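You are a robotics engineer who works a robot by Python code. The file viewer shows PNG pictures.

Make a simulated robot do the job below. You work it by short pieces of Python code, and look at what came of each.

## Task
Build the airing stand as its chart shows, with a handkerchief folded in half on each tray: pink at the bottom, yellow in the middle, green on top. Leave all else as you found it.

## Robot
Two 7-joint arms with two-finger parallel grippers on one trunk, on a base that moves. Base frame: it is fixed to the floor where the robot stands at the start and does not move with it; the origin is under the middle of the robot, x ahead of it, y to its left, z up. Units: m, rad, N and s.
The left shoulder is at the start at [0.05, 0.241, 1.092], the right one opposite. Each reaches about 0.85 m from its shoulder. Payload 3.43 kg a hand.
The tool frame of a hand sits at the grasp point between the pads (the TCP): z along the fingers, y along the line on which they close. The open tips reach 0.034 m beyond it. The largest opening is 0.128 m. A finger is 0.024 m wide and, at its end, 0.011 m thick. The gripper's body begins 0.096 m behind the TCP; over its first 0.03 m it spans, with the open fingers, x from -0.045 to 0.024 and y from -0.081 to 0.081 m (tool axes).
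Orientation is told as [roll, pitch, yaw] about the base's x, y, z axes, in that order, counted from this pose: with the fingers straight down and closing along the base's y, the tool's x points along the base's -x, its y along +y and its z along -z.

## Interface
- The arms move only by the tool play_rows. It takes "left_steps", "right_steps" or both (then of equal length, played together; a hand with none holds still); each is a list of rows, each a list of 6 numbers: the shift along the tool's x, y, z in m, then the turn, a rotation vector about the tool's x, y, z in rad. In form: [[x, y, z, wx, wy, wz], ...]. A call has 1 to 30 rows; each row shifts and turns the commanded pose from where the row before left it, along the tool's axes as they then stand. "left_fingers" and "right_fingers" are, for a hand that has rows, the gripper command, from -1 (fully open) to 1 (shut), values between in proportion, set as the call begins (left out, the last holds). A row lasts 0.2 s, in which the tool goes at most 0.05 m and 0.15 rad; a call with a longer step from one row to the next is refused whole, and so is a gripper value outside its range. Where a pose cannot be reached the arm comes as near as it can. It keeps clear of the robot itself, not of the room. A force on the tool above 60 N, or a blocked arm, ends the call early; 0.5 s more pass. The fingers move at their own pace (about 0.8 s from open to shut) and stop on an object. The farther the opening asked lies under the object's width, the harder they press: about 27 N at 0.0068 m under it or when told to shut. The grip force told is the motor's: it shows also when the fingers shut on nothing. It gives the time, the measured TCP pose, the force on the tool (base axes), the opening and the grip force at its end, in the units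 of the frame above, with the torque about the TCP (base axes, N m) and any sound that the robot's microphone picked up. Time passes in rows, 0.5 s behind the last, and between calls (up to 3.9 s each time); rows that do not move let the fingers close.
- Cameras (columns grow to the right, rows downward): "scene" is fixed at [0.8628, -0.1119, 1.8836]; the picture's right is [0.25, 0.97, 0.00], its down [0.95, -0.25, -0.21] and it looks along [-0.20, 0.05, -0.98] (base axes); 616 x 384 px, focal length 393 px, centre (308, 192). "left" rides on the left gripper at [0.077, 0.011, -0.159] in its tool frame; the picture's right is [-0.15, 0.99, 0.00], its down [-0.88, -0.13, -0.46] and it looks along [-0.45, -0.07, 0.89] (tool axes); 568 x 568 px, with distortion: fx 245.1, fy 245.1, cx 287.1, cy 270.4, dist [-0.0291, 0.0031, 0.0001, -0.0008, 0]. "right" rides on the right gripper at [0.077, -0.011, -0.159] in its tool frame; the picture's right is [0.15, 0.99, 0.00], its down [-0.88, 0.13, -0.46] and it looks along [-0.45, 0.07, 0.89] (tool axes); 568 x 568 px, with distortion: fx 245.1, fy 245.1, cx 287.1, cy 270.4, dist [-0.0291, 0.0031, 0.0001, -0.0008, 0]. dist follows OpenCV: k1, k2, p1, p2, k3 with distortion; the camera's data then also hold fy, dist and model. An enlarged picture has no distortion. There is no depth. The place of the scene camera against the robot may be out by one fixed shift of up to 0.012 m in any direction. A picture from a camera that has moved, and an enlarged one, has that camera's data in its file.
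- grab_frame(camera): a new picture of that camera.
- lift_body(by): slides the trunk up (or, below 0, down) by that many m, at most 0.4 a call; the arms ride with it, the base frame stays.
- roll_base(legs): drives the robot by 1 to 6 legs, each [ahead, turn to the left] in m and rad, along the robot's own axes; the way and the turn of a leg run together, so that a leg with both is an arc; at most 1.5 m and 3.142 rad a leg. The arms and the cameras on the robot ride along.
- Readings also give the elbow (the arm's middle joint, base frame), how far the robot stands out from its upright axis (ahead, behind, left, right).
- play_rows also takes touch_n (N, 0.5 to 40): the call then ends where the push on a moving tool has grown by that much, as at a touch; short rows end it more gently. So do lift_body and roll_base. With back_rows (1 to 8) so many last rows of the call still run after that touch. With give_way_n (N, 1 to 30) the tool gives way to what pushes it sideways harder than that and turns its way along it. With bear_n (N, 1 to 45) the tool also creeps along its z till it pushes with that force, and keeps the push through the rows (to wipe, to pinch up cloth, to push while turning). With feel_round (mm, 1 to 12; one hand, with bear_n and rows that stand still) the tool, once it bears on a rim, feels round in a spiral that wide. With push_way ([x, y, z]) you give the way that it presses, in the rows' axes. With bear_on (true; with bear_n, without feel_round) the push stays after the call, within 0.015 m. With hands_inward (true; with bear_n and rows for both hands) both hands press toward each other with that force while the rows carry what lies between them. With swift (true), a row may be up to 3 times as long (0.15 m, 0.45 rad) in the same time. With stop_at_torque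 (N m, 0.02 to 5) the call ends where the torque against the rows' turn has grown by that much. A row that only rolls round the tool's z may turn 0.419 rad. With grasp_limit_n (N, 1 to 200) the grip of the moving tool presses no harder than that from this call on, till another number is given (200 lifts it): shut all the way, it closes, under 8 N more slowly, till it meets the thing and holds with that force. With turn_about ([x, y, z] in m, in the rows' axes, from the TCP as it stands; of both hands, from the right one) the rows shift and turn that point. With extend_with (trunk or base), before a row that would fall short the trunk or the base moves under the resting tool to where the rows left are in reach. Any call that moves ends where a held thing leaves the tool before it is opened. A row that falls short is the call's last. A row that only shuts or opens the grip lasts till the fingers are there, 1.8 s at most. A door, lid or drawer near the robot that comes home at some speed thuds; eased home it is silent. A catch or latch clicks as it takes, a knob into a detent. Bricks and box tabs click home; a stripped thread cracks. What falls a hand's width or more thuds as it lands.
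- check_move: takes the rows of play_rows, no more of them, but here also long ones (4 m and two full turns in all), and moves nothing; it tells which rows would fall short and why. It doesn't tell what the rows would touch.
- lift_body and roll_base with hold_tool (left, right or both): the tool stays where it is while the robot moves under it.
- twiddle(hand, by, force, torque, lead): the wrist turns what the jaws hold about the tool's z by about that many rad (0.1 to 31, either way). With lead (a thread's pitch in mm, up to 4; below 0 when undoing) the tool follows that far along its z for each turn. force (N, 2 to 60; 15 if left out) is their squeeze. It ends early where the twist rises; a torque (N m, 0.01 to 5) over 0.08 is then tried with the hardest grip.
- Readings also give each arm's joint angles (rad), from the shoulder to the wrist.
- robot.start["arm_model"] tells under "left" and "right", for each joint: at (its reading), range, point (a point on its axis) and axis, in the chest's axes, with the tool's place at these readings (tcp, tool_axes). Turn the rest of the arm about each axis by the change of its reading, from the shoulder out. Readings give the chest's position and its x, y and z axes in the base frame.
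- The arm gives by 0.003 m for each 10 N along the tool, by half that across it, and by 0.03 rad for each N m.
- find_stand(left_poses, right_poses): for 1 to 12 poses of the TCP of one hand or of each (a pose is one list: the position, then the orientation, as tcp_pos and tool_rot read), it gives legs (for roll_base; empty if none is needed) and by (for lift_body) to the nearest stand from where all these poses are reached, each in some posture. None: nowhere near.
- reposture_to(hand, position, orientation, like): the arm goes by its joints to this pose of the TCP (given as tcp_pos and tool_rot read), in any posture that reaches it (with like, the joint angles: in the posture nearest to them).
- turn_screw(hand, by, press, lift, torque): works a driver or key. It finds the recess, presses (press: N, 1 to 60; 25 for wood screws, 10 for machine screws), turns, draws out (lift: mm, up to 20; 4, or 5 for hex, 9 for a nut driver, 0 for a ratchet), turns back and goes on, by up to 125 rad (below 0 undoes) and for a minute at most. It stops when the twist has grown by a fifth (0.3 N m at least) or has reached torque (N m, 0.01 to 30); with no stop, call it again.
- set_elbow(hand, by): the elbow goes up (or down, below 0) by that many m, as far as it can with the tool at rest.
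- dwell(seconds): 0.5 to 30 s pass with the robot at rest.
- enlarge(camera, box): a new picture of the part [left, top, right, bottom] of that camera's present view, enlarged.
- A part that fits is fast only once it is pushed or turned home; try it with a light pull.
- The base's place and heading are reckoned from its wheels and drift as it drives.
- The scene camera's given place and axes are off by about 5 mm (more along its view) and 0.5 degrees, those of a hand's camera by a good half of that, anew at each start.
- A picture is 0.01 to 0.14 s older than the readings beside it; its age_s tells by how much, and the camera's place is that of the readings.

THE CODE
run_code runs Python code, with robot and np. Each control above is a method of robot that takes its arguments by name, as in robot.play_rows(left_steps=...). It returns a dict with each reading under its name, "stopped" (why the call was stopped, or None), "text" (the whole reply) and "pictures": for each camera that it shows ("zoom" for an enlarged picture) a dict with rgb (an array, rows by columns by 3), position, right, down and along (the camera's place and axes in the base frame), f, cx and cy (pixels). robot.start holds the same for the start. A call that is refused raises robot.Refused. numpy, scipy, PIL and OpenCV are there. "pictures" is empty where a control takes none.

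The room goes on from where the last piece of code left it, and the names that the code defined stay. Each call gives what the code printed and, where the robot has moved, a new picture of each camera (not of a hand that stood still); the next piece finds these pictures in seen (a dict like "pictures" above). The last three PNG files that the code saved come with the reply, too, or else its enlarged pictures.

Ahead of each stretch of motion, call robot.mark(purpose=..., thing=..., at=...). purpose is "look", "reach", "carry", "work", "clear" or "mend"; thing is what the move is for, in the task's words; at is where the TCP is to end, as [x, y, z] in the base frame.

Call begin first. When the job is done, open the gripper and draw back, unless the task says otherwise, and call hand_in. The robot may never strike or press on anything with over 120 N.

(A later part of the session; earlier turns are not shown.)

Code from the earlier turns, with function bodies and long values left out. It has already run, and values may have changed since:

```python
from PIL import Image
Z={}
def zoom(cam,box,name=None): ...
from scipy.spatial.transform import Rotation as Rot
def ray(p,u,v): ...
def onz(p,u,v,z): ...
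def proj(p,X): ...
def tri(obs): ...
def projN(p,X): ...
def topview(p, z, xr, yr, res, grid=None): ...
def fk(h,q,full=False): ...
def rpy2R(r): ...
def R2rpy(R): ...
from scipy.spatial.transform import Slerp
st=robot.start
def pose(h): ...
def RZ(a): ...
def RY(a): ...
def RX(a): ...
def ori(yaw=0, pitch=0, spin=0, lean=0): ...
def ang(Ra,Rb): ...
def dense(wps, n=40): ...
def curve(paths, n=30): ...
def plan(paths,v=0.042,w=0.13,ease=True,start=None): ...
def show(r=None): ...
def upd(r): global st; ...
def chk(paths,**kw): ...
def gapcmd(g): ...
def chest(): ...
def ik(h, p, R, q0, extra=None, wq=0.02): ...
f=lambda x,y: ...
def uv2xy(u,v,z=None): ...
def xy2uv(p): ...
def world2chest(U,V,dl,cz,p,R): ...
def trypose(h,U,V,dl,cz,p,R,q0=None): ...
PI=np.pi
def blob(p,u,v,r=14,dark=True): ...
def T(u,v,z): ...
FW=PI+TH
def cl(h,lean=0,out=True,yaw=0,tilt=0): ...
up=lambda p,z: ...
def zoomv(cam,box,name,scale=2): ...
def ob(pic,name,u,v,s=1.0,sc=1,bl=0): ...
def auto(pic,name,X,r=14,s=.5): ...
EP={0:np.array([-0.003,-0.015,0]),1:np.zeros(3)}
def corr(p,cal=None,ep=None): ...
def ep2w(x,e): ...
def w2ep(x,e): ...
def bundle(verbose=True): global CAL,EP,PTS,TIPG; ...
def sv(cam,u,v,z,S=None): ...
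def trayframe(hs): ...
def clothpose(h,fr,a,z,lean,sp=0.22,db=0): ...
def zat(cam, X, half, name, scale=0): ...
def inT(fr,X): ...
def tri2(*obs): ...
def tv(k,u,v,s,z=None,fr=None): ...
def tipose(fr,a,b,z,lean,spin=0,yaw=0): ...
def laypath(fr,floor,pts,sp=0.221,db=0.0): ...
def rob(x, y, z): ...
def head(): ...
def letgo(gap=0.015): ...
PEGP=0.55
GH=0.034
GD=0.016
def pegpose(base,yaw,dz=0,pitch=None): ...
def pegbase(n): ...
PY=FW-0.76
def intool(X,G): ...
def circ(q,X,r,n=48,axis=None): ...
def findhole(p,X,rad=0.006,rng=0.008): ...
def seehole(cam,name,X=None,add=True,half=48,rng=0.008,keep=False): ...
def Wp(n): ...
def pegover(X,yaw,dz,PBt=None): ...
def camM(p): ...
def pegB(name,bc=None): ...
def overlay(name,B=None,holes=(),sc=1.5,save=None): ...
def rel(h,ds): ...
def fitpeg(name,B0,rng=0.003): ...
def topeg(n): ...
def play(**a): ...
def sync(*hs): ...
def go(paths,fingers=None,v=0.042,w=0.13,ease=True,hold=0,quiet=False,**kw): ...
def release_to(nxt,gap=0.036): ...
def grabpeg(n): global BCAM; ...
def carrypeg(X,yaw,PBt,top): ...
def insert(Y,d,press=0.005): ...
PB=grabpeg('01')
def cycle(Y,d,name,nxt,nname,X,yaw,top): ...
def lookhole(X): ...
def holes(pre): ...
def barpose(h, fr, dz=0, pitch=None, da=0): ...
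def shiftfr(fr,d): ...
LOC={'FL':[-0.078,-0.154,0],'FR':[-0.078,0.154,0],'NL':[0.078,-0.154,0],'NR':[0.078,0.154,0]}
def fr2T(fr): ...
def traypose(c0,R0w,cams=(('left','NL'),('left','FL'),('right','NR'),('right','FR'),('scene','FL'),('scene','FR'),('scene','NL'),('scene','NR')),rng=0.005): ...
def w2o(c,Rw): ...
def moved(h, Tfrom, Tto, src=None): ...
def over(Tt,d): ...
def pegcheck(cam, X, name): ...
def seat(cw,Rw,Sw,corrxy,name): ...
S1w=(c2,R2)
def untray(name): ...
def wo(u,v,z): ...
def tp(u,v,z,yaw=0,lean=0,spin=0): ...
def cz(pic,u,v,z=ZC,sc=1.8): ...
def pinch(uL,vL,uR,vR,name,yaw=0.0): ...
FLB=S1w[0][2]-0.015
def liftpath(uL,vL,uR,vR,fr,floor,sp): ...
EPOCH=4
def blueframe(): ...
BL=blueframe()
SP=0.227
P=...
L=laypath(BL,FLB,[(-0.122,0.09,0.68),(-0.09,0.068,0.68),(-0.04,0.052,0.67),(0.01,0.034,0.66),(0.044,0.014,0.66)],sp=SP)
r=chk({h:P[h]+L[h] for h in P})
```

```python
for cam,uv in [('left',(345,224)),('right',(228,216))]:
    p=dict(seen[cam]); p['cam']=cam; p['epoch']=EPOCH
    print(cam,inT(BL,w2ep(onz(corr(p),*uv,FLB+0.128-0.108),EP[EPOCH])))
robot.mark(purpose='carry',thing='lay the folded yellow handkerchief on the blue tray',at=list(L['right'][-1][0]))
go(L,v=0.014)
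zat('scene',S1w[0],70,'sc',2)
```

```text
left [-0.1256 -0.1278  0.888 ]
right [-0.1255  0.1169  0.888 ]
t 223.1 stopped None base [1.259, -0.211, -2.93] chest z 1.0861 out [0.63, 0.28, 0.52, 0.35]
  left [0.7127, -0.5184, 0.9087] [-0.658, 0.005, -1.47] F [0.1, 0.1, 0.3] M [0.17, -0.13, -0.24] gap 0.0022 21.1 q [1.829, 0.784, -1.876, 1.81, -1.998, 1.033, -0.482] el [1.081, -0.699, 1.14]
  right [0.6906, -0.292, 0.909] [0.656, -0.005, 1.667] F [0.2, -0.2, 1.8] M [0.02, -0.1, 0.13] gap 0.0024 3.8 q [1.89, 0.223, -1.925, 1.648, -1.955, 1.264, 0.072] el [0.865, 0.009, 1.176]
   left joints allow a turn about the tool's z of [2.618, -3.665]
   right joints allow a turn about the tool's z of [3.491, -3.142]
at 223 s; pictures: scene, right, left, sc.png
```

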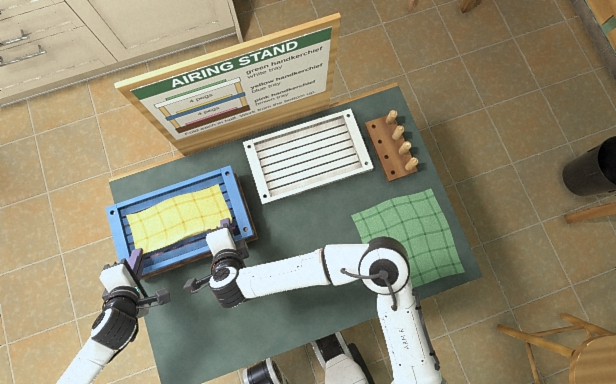

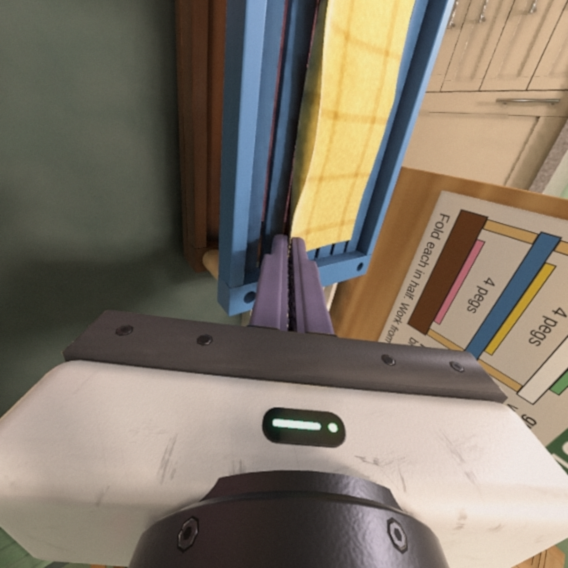

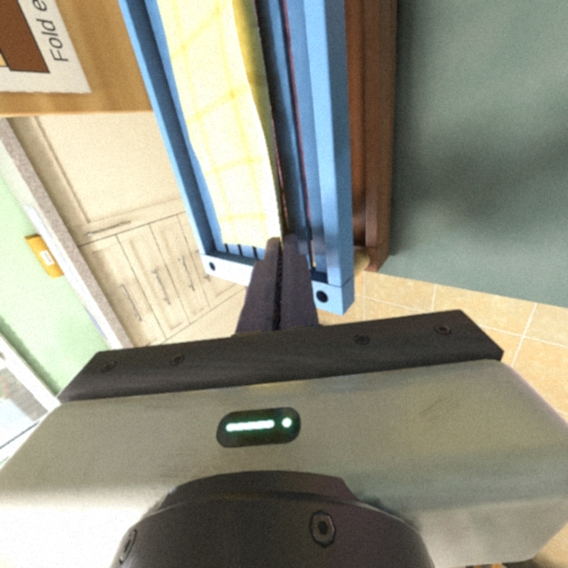

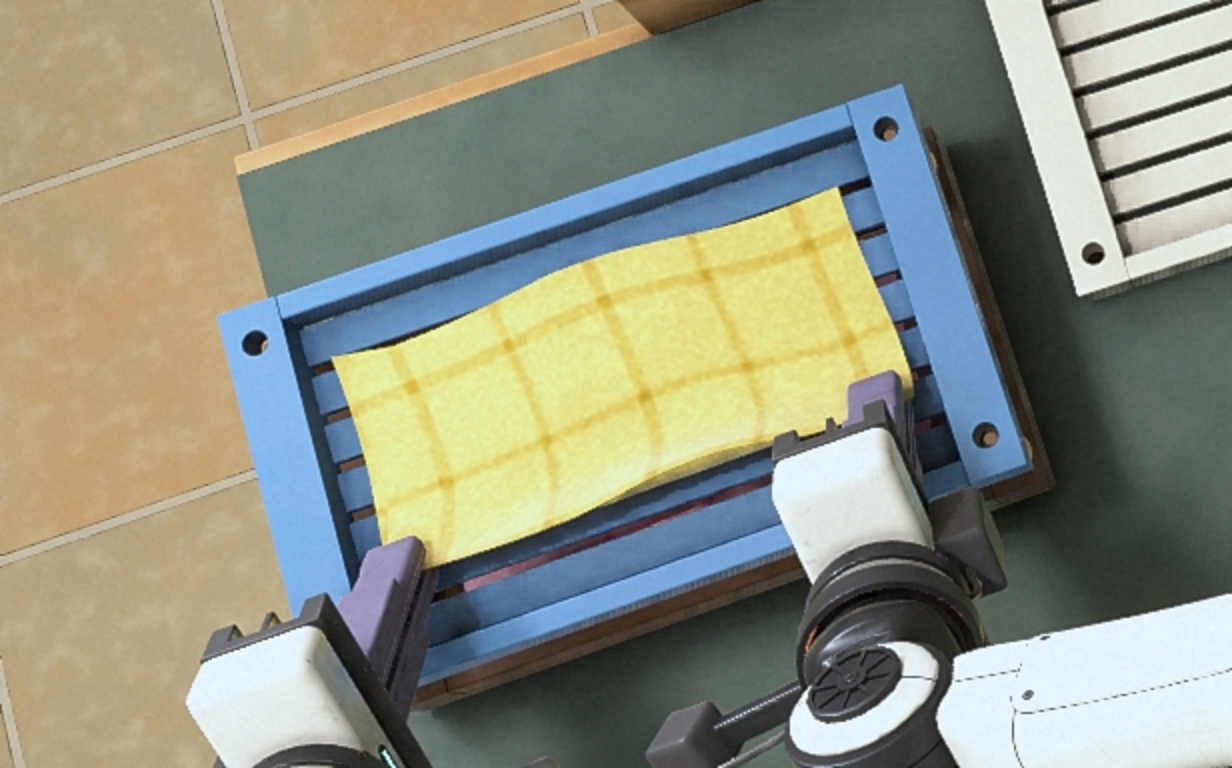

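```python
zoomv('left',[190,170,310,290],'yl',1.8); zoomv('right',[270,170,390,290],'yr',1.8)
zoomv('scene',[115,175,245,265],'ys',2)
```

```text
at 223 s; pictures: yl.png, yr.png, ys.png
```

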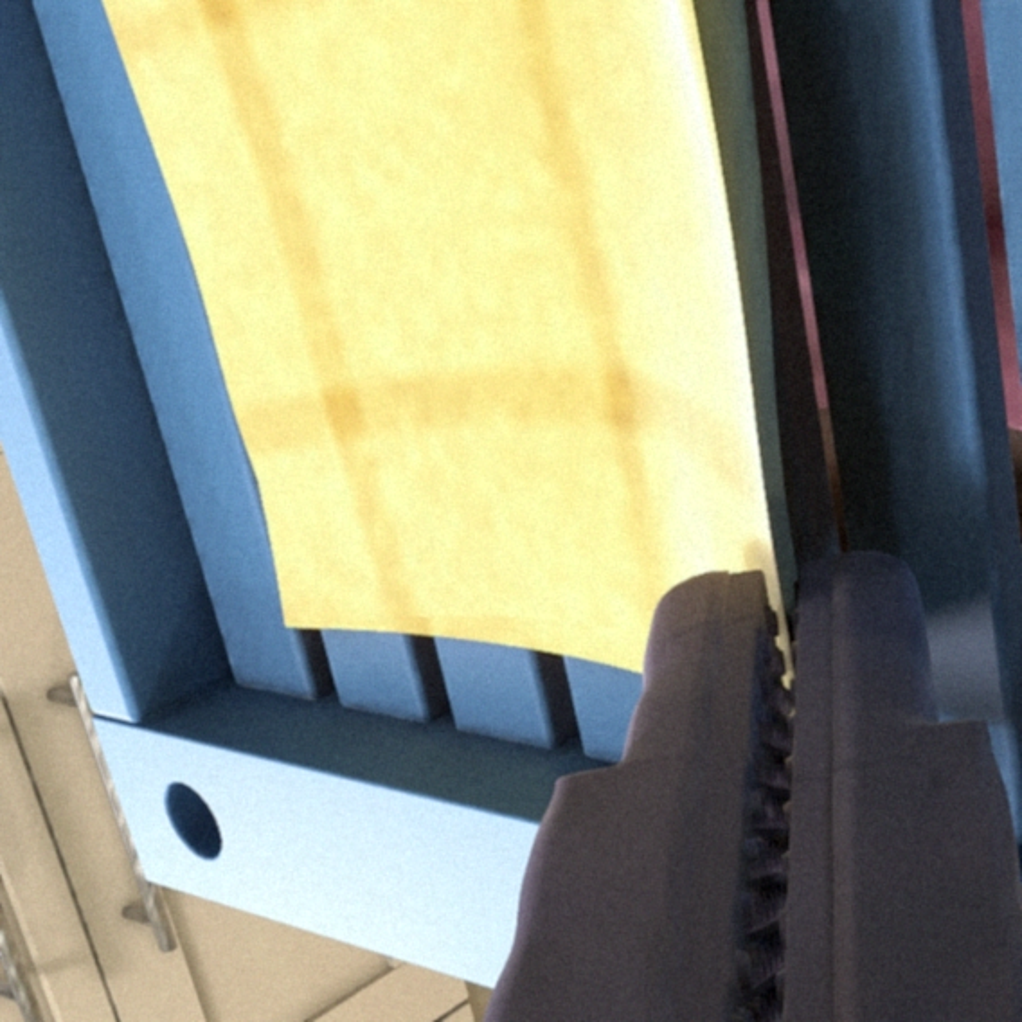

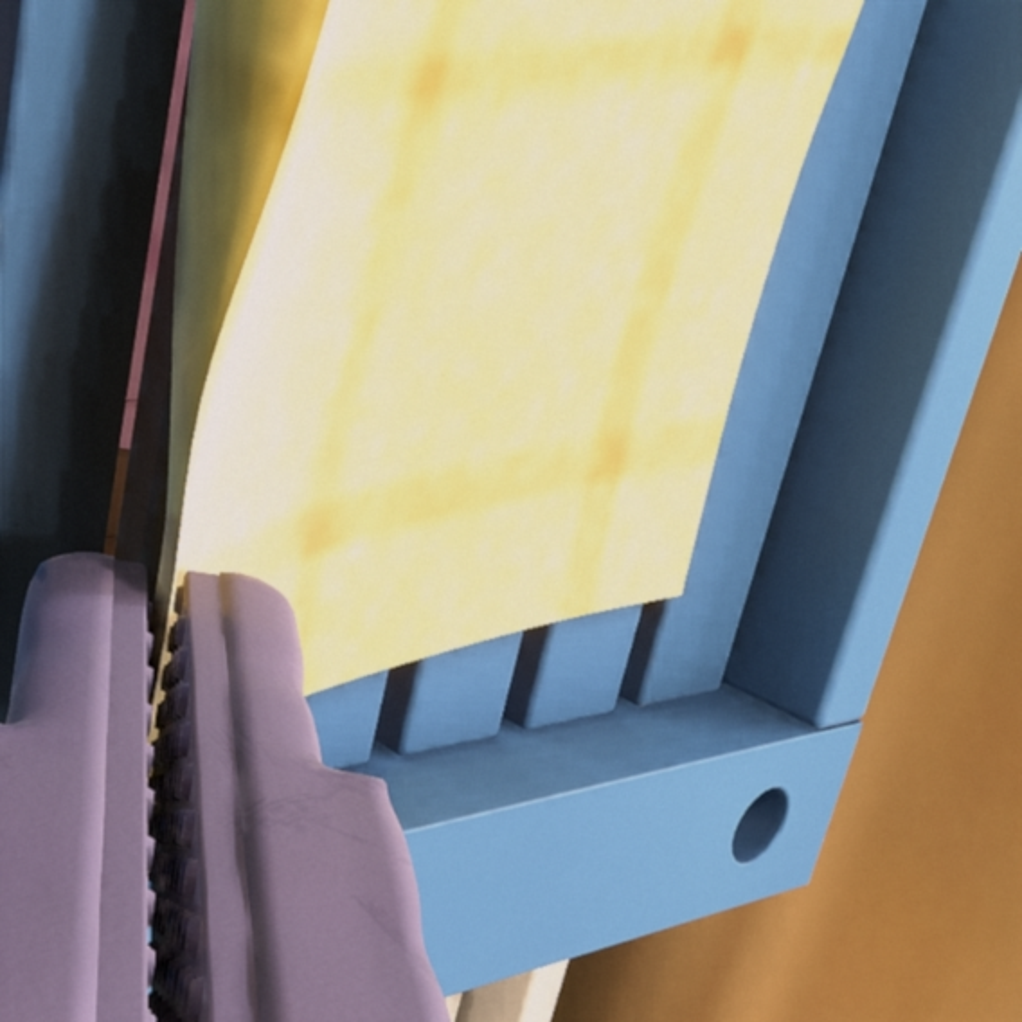

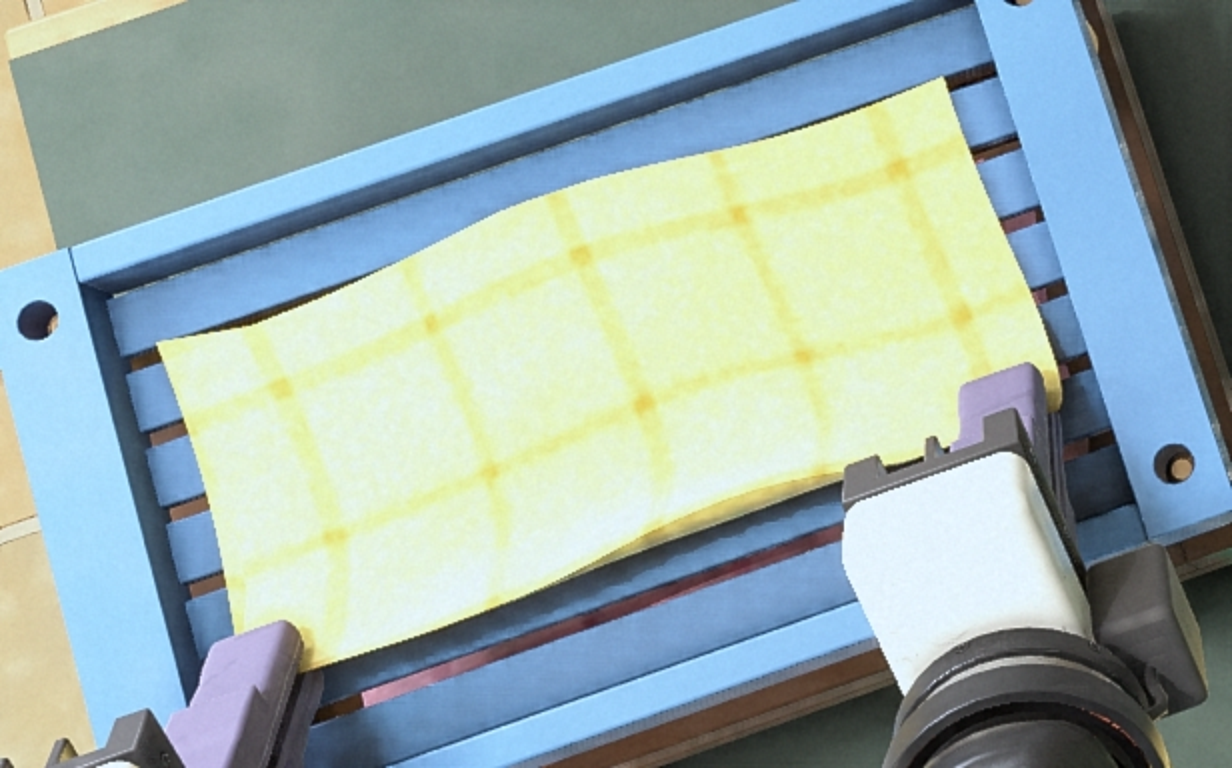

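```python
def virt(P,dth,dz=0):
    # poses as they would stand to the robot after it turned by dth and rose by dz
    o=rob(0,0,0); Q=RZ(-dth)
    return {h:[(o+Q@(p-o)-[0,0,dz],Q@R) for p,R in P[h]] for h in P}
def withdraw(h):
    p,R=pose(h); z=R[:,2]
    return [(p+[0,0,0.008]-z*0.032,R),(p+[0,0,0.03]-z*0.07,R)]
def parkL(): return (rob(0.42,0.26,1.0),ori(head()-0.45,0.85))
print(pegbase('10'),PY,PEGP,GH,GD,PB)
def toRack():
    Pr=withdraw('right'); tg=topeg('10')
    mid=((Pr[-1][0]+tg[0][0])/2+[0.02,0,0.02],ori(FW-0.3,0.58,spin=0.75))
    Pl=withdraw('left'); pk=parkL()
    return Pr+[mid]+tg, Pl+[pk]
a,b=toRack()
print([np.round(xy2uv(x[0]),3) for x in a],[np.round(xy2uv(x[0]),3) for x in b])
chk({'right':a}); chk({'left':b})
HB={n:S1w[0]+S1w[1]@np.array(LOC[n]) for n in LOC}
dth=-2.366-head(); print(dth)
for n,yw in [('FL',0.72),('FR',0.22),('NL',0.8),('NR',0.2)]:
    X=w2ep(HB[n],EP[EPOCH])
    P={'right':withdraw('right')+[pegover(X,FW+yw,0.045),pegover(X,FW+yw,-0.004)]}
    Pv=virt(P,dth); Pv['right'][:2]=P['right'][:2]
    print(n,end=' '); chk(Pv)
```

```text
[0.6218 0.2363 0.7805] 2.4615926535897934 0.55 0.034 0.016 [0.0173 0.0002 0.0446]
[array([ 0.685, -0.346,  0.942]), array([ 0.708, -0.346,  0.994]), array([ 0.712, -0.1  ,  0.988]), array([0.677, 0.149, 0.941]), array([0.662, 0.164, 0.871]), array([0.645, 0.18 , 0.828])] [array([ 0.689, -0.573,  0.942]), array([ 0.712, -0.573,  0.994]), array([ 0.856, -0.624,  1.   ])]
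19 rows: every row is in reach
18 rows: every row is in reach
0.5640000000000001
FL 18 rows: every row is in reach
FR 17 rows: every row is in reach
NL 18 rows: every row is in reach
NR 15 rows: every row is in reach
at 223 s; pictures: scene
```

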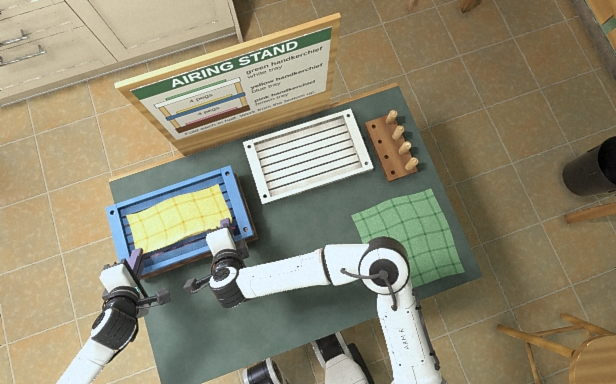

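```python
robot.mark(purpose='clear',thing='yellow handkerchief',at=list(withdraw('right')[-1][0]))
letgo(); sync()
go({h:withdraw(h) for h in ['left','right']},v=0.026)
zoomv('scene',[115,175,245,265],'ys',2)
```

```text
t 225.5 stopped None base [1.259, -0.211, -2.93] chest z 1.0854 out [0.59, 0.28, 0.53, 0.36]
  left [0.7559, -0.5136, 0.996] [-0.661, -0.003, -1.47] F [1.2, -0.6, -1.3] M [0.27, 0.16, -0.45] gap 0.0151 0.1 q [2.019, 0.86, -1.801, 1.944, -1.824, 1.208, -0.522] el [1.114, -0.71, 1.175]
  right [0.7334, -0.2874, 0.9962] [0.658, 0.0, 1.669] F [1.1, 0.2, 3.3] M [0.16, -0.06, 0.28] gap 0.0154 0.1 q [2.051, 0.264, -1.792, 1.756, -1.794, 1.41, 0.054] el [0.883, 0.025, 1.222]
   left joints allow a turn about the tool's z of [2.443, -3.665]
   right joints allow a turn about the tool's z of [3.316, -2.967]
at 225 s; pictures: scene, right, left, ys.png
```

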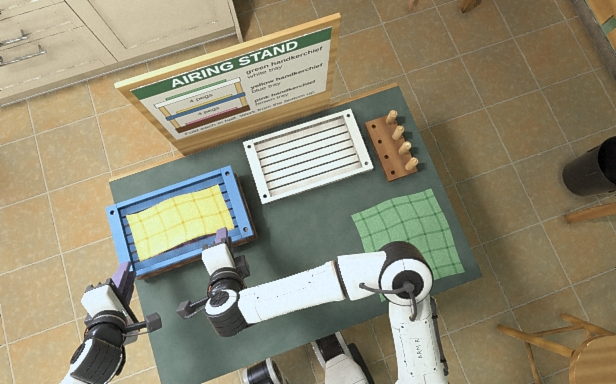

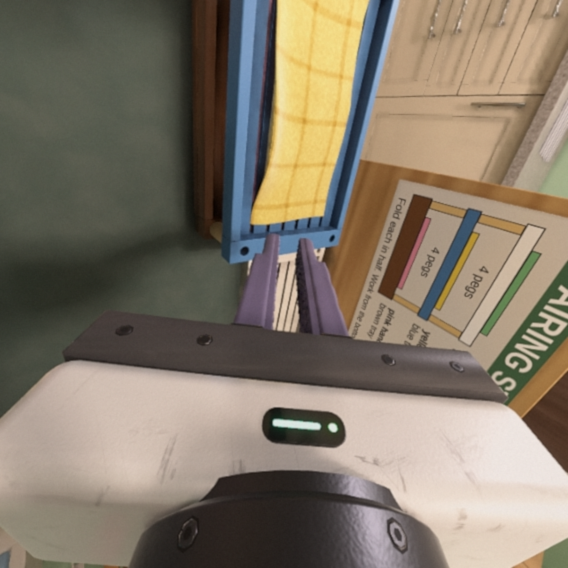

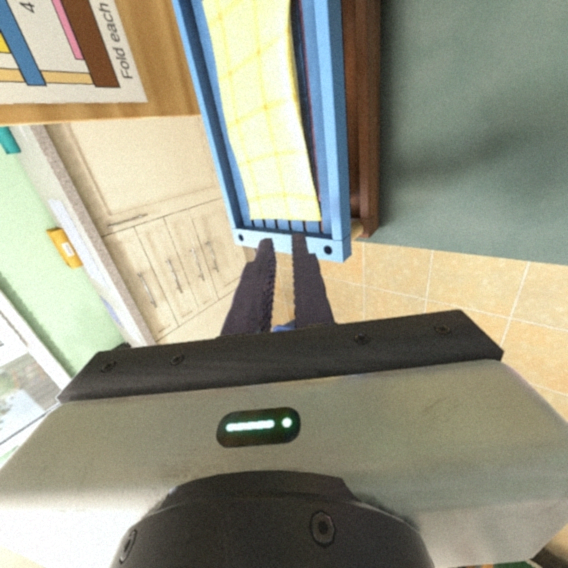

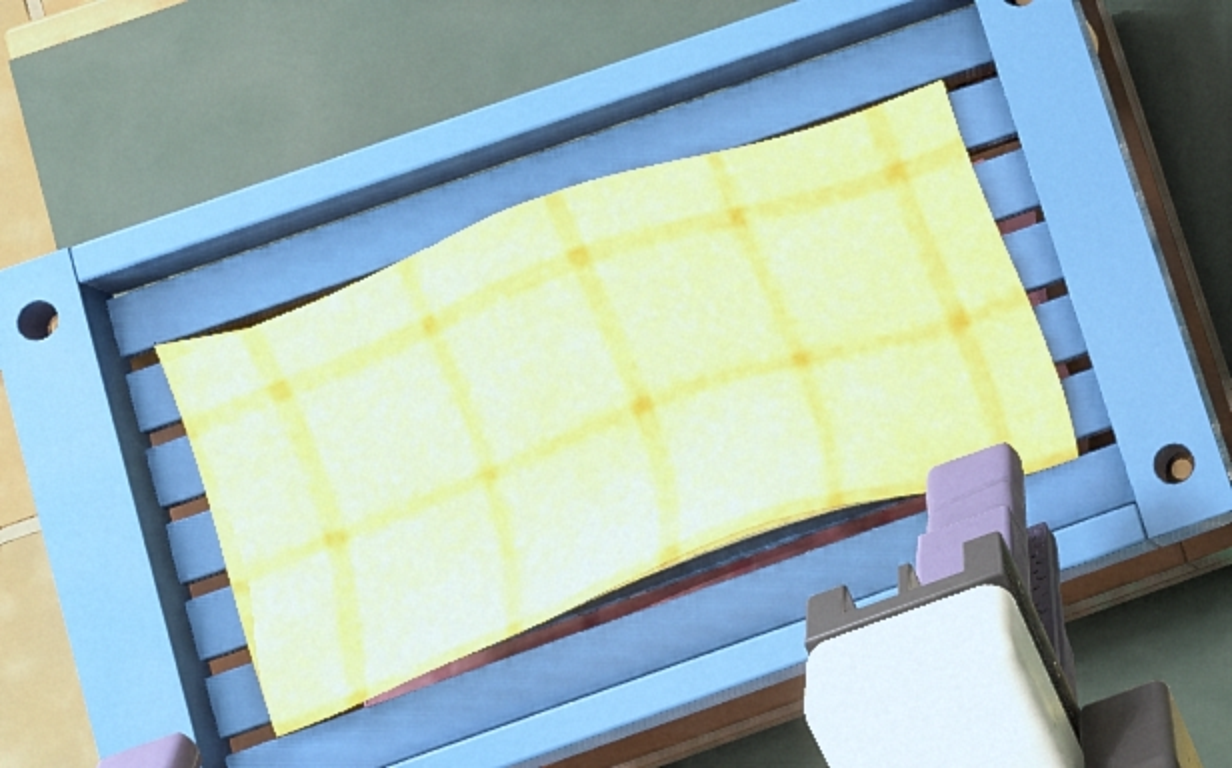

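```python
def tvb(k,u,v,s,z=None): return inT(BL,w2ep(onz(corr(Z[k]),u/s,v/s,z or FLB+0.002),EP[EPOCH])).round(4)
for uv in [(156,344),(275,735),(944,80),(1078,456),(555,190),(578,256),(641,405),(670,553),(672,565),(281,390),(335,538),(360,698),(895,171),(960,321)]: print(uv,tvb('ys',*uv,2))
zoomv('left',[225,150,345,270],'yl',1.8); zoomv('right',[235,150,355,270],'yr',1.8)
zoomv('right',[240,0,400,160],'yr2',1.8)
```

```text
(156, 344) [-0.0632 -0.1274  0.87  ]
(275, 735) [ 0.0628 -0.1231  0.87  ]
(944, 80) [-0.0616  0.122   0.87  ]
(1078, 456) [0.0637 0.126  0.87  ]
(555, 190) [-0.0685 -0.0005  0.87  ]
(578, 256) [-0.0463  0.0006  0.87  ]
(641, 405) [0.0044 0.0061 0.87  ]
(670, 553) [0.0504 0.002  0.87  ]
(672, 565) [0.054  0.0016 0.87  ]
(281, 390) [-0.0367 -0.0953  0.87  ]
(335, 538) [ 0.0122 -0.0914  0.87  ]
(360, 698) [ 0.0608 -0.0966  0.87  ]
(895, 171) [-0.0392  0.0994  0.87  ]
(960, 321) [0.0122 0.1046 0.87  ]
at 225 s; pictures: yl.png, yr.png, yr2.png
```

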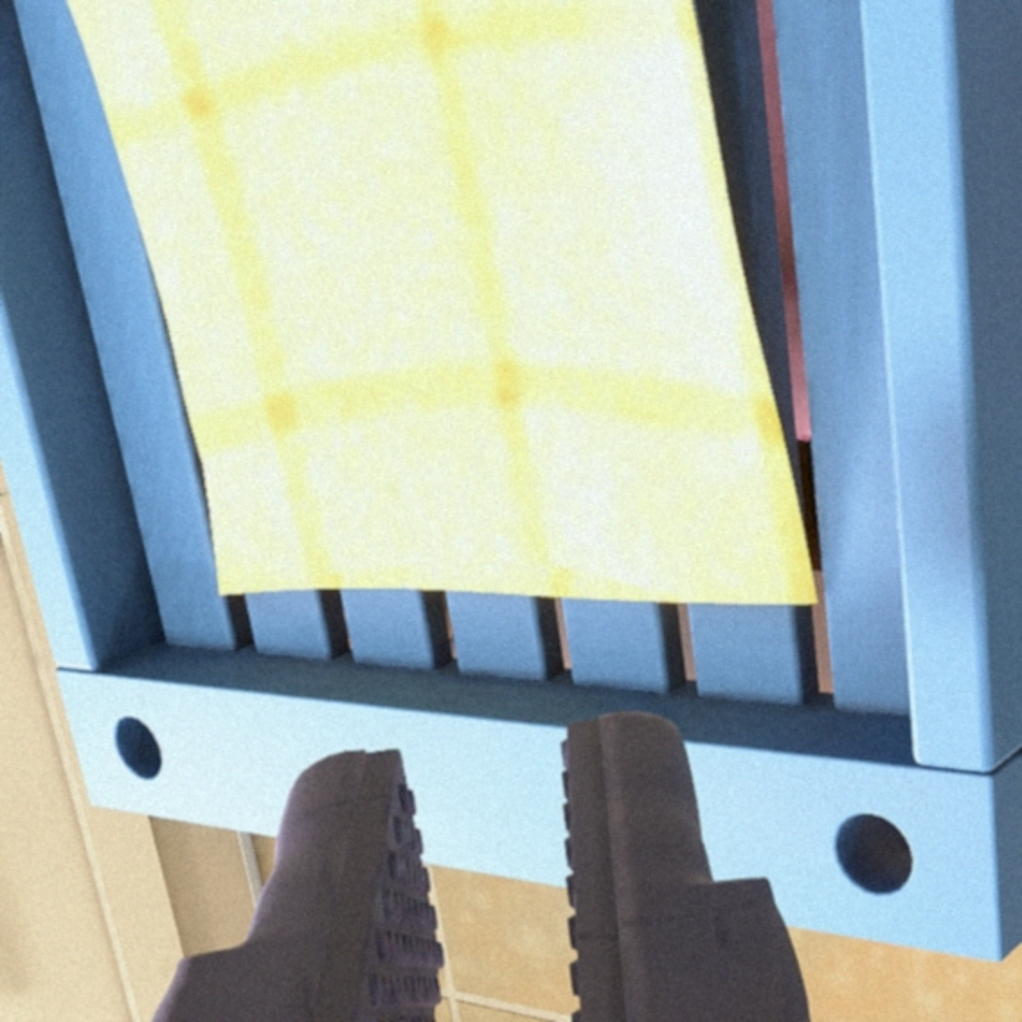

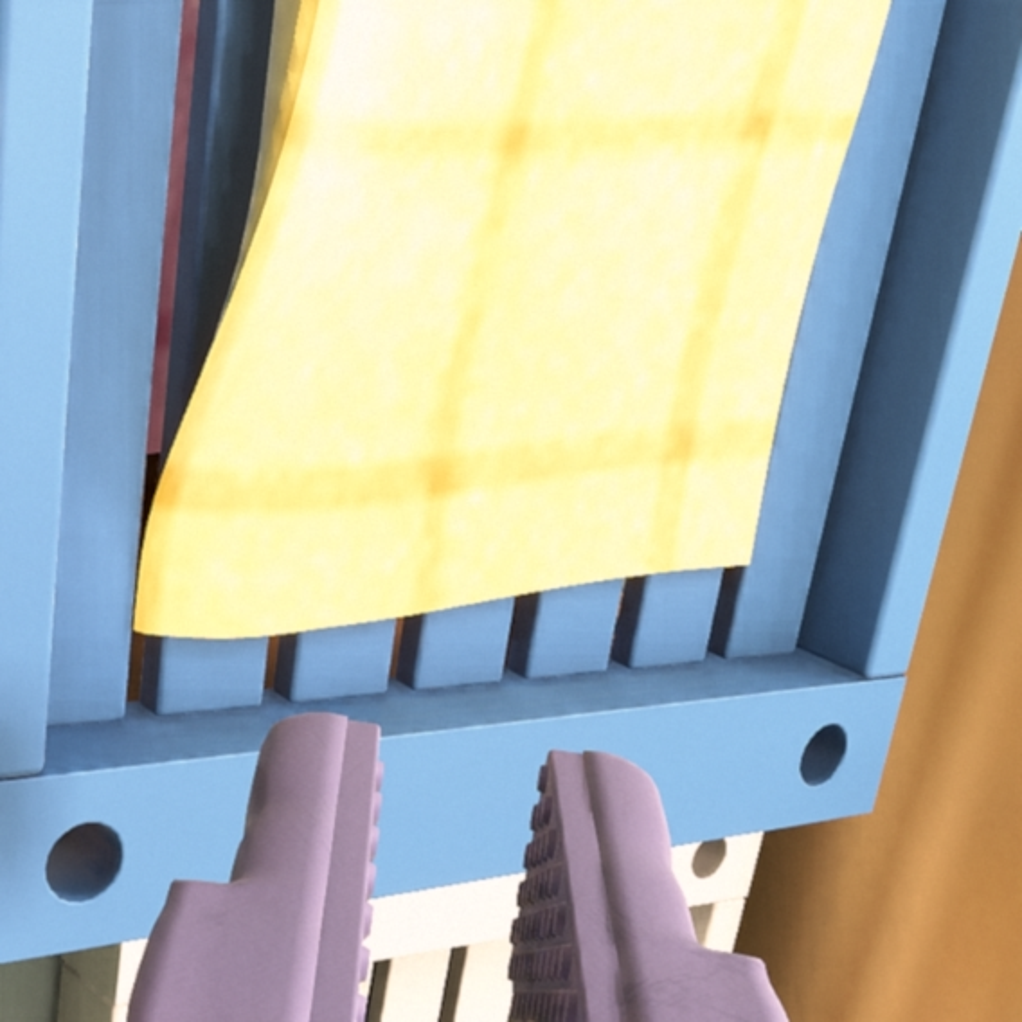

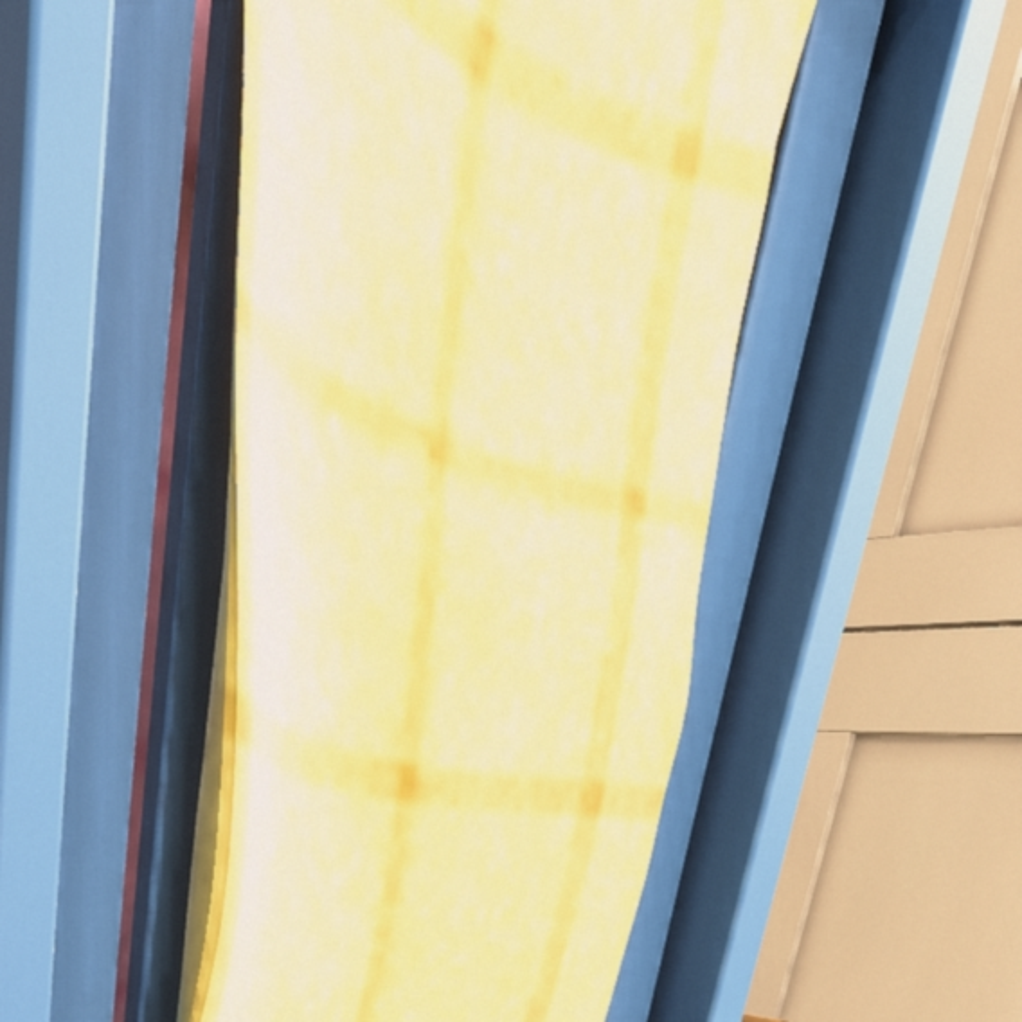

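```python
tg=topeg('10'); p0=pose('right')[0]
mid=((p0+tg[0][0])/2+[0.01,0,0.02],ori(FW-0.3,0.58,spin=0.7))
pl,Rl=pose('left'); pk=parkL()
sl=Slerp([0,1],Rot.from_matrix([Rl,pk[1]]))
def lerpL(s): return (pl+(pk[0]-pl)*s, sl(s).as_matrix())
P={'right':[mid]+tg,'left':[lerpL(0.45),lerpL(0.9),lerpL(0.98),pk]}
r=chk(P)
if 'every row' in r['text']:
    robot.mark(purpose='reach',thing='fifth peg',at=list(tg[-1][0]))
    go(P,fingers={'right':gapcmd(0.036)})
    zoomv('right',[235,190,345,300],'a',0); B0=ep2w(pegbase('10'),EP[EPOCH]); B,dd=fitpeg('a',B0); t=intool(w2ep(B,EP[EPOCH]),pose('right')); print('peg at',dd,t); overlay('a',B)
```

```text
17 rows: every row is in reach
t 229.4 stopped None base [1.259, -0.211, -2.93] chest z 1.0873 out [0.57, 0.28, 0.62, 0.6]
  left [0.9031, -0.5542, 0.9996] [-0.009, -0.852, 2.908] F [0.8, 0.8, -1.3] M [0.16, -0.01, -0.13] gap 0.0151 0.0 q [2.117, 1.625, -1.801, 2.445, -1.695, 1.009, -2.674] el [1.321, -0.756, 1.085]
  right [0.6279, 0.2316, 0.8283] [-0.005, -0.55, 2.466] F [-0.3, -0.7, 2.1] M [0.04, -0.23, 0.17] gap 0.0365 0.1 q [1.834, 1.229, -2.096, 1.56, -2.04, 1.14, -1.759] el [0.986, 0.276, 1.109]
   left joints allow a turn about the tool's z of [0.175, -5.585]
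   right joints allow a turn about the tool's z of [4.712, -1.222]
peg at [ 2.2 -0. ] [0.0166 0.0005 0.0459]
at 229 s; pictures: scene, right, left, a.png
```

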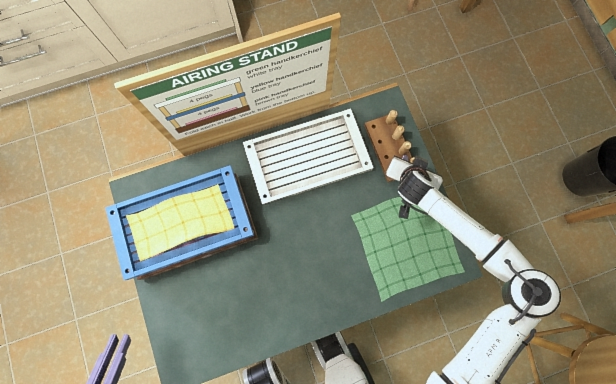

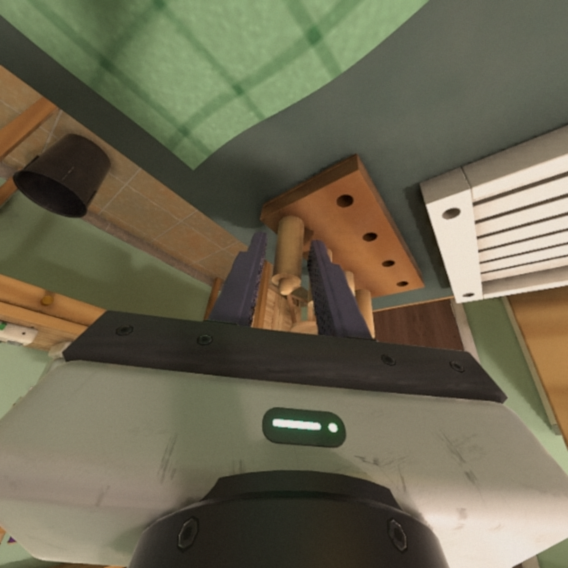

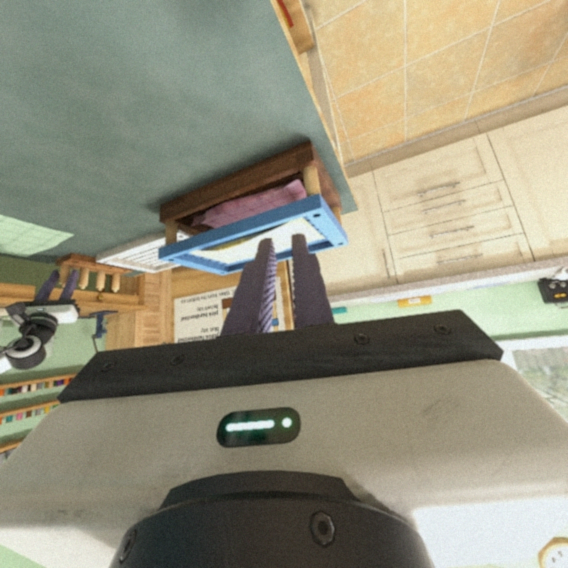

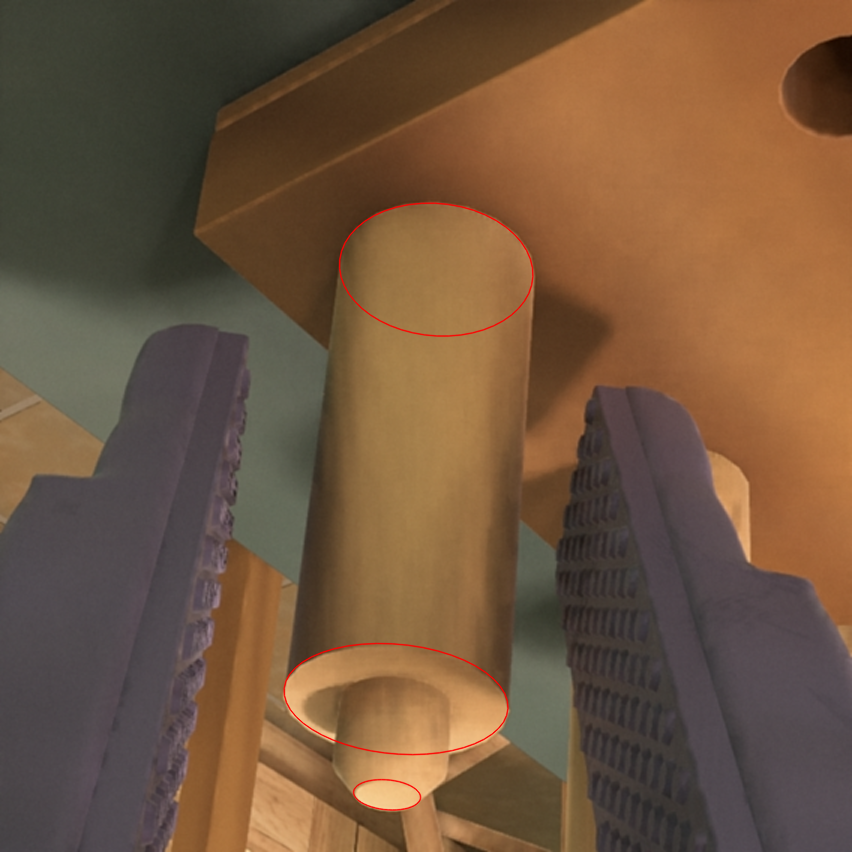

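```python
zoomv('left',[150,130,360,290],'lv',0)
im=Image.fromarray(Z['lv']['rgb']).rotate(180); im.resize((im.width*2,im.height*2),Image.BICUBIC).save('lv.png')
robot.mark(purpose='reach',thing='fifth peg',at=list(pose('right')[0]))
PB=grabpeg('10'); print(PB)
p,R=pose('right')
P={'right':[(p+[0,0,0.024],R),(wo(0.665,0.15,0.91),ori(PY+0.05,PEGP)),(wo(0.70,0.06,0.98),ori(PY+0.25,PEGP))]}
r=chk(P)
if 'every row' in r['text'] and 0.018<st['right_finger_gap']<0.023:
    robot.mark(purpose='carry',thing='fifth peg',at=list(pegover(w2ep(HB['FL'],EP[EPOCH]),FW+0.72,0.0)[0]))
    go(P,v=0.036)
    if not st['stopped']:
        upd(robot.roll_base(legs=[[0,-2.366-head()]])); show(); sync()
        EP[5]=EP[4].copy(); EPOCH=5
        c2,R2=traypose(S1w[0],S1w[1],cams=(('left','FR'),('left','NR'),('left','NL'),('right','FR'),('right','NR'),('right','FL'),('right','NL')),rng=0.007)
        Image.open('lv.png').save('lv2.png')
```

```text
grip 0.0202 26.8 [-0.4, -0.5, 2.2]
fit [ 2.2 -0.4]
[0.0165 0.0001 0.0458]
7 rows: every row is in reach
t 231.9 stopped None base [1.259, -0.211, -2.93] chest z 1.0868 out [0.52, 0.28, 0.62, 0.6]
  left [0.903, -0.5543, 0.9995] [-0.01, -0.852, 2.909] F [1.1, 0.9, -1.1] M [0.14, -0.06, -0.12] gap 0.0151 0.0 q [2.117, 1.623, -1.801, 2.445, -1.693, 1.011, -2.672] el [1.32, -0.757, 1.084]
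  right [0.6949, 0.116, 0.9803] [-0.003, -0.55, 2.71] F [-0.2, 1.5, 1.8] M [-0.23, -0.19, 0.22] gap 0.0202 27.0 q [2.159, 1.264, -1.937, 1.972, -1.869, 1.546, -1.838] el [1.007, 0.284, 1.143]
   right joints allow a turn about the tool's z of [4.887, -1.047]
t 234.0 stopped None base [1.2594, -0.2052, -2.363] chest z 1.0868 out [0.52, 0.28, 0.61, 0.6]
  left [1.1451, -0.6915, 0.9998] [-0.01, -0.852, -2.808] F [2.1, 1.8, -0.7] M [0.07, 0.25, -0.11] gap 0.0151 0.0 q [2.115, 1.62, -1.799, 2.443, -1.695, 1.009, -2.669] el [1.606, -0.639, 1.085]
  right [0.6101, -0.2376, 0.98] [0.005, -0.55, -3.004] F [-0.3, 1.5, 1.4] M [-0.08, -0.16, 0.17] gap 0.0202 26.6 q [2.155, 1.272, -1.934, 1.974, -1.869, 1.538, -1.847] el [0.785, 0.074, 1.141]
  left FR [-0.1 -2.2] 0.25 5.72 False
  left NR [-1.2 -1.5] 0.31 5.5 True
  left NL [-1.8 -1.1] 0.36 5.69 True
  right FR [-0.7 -2.5] 0.33 5.78 True
  right NR [-1.2 -1.7] 0.63 6.11 True
  right FL [-0.2 -3. ] 0.6 5.9 True
  pose delta mm [-0.4 -1.9  0.2] rot [-0.0017 -0.0016  0.0044] rms 0.33
at 234 s; pictures: scene, right, left, lv.png, held.png, lv2.png
```

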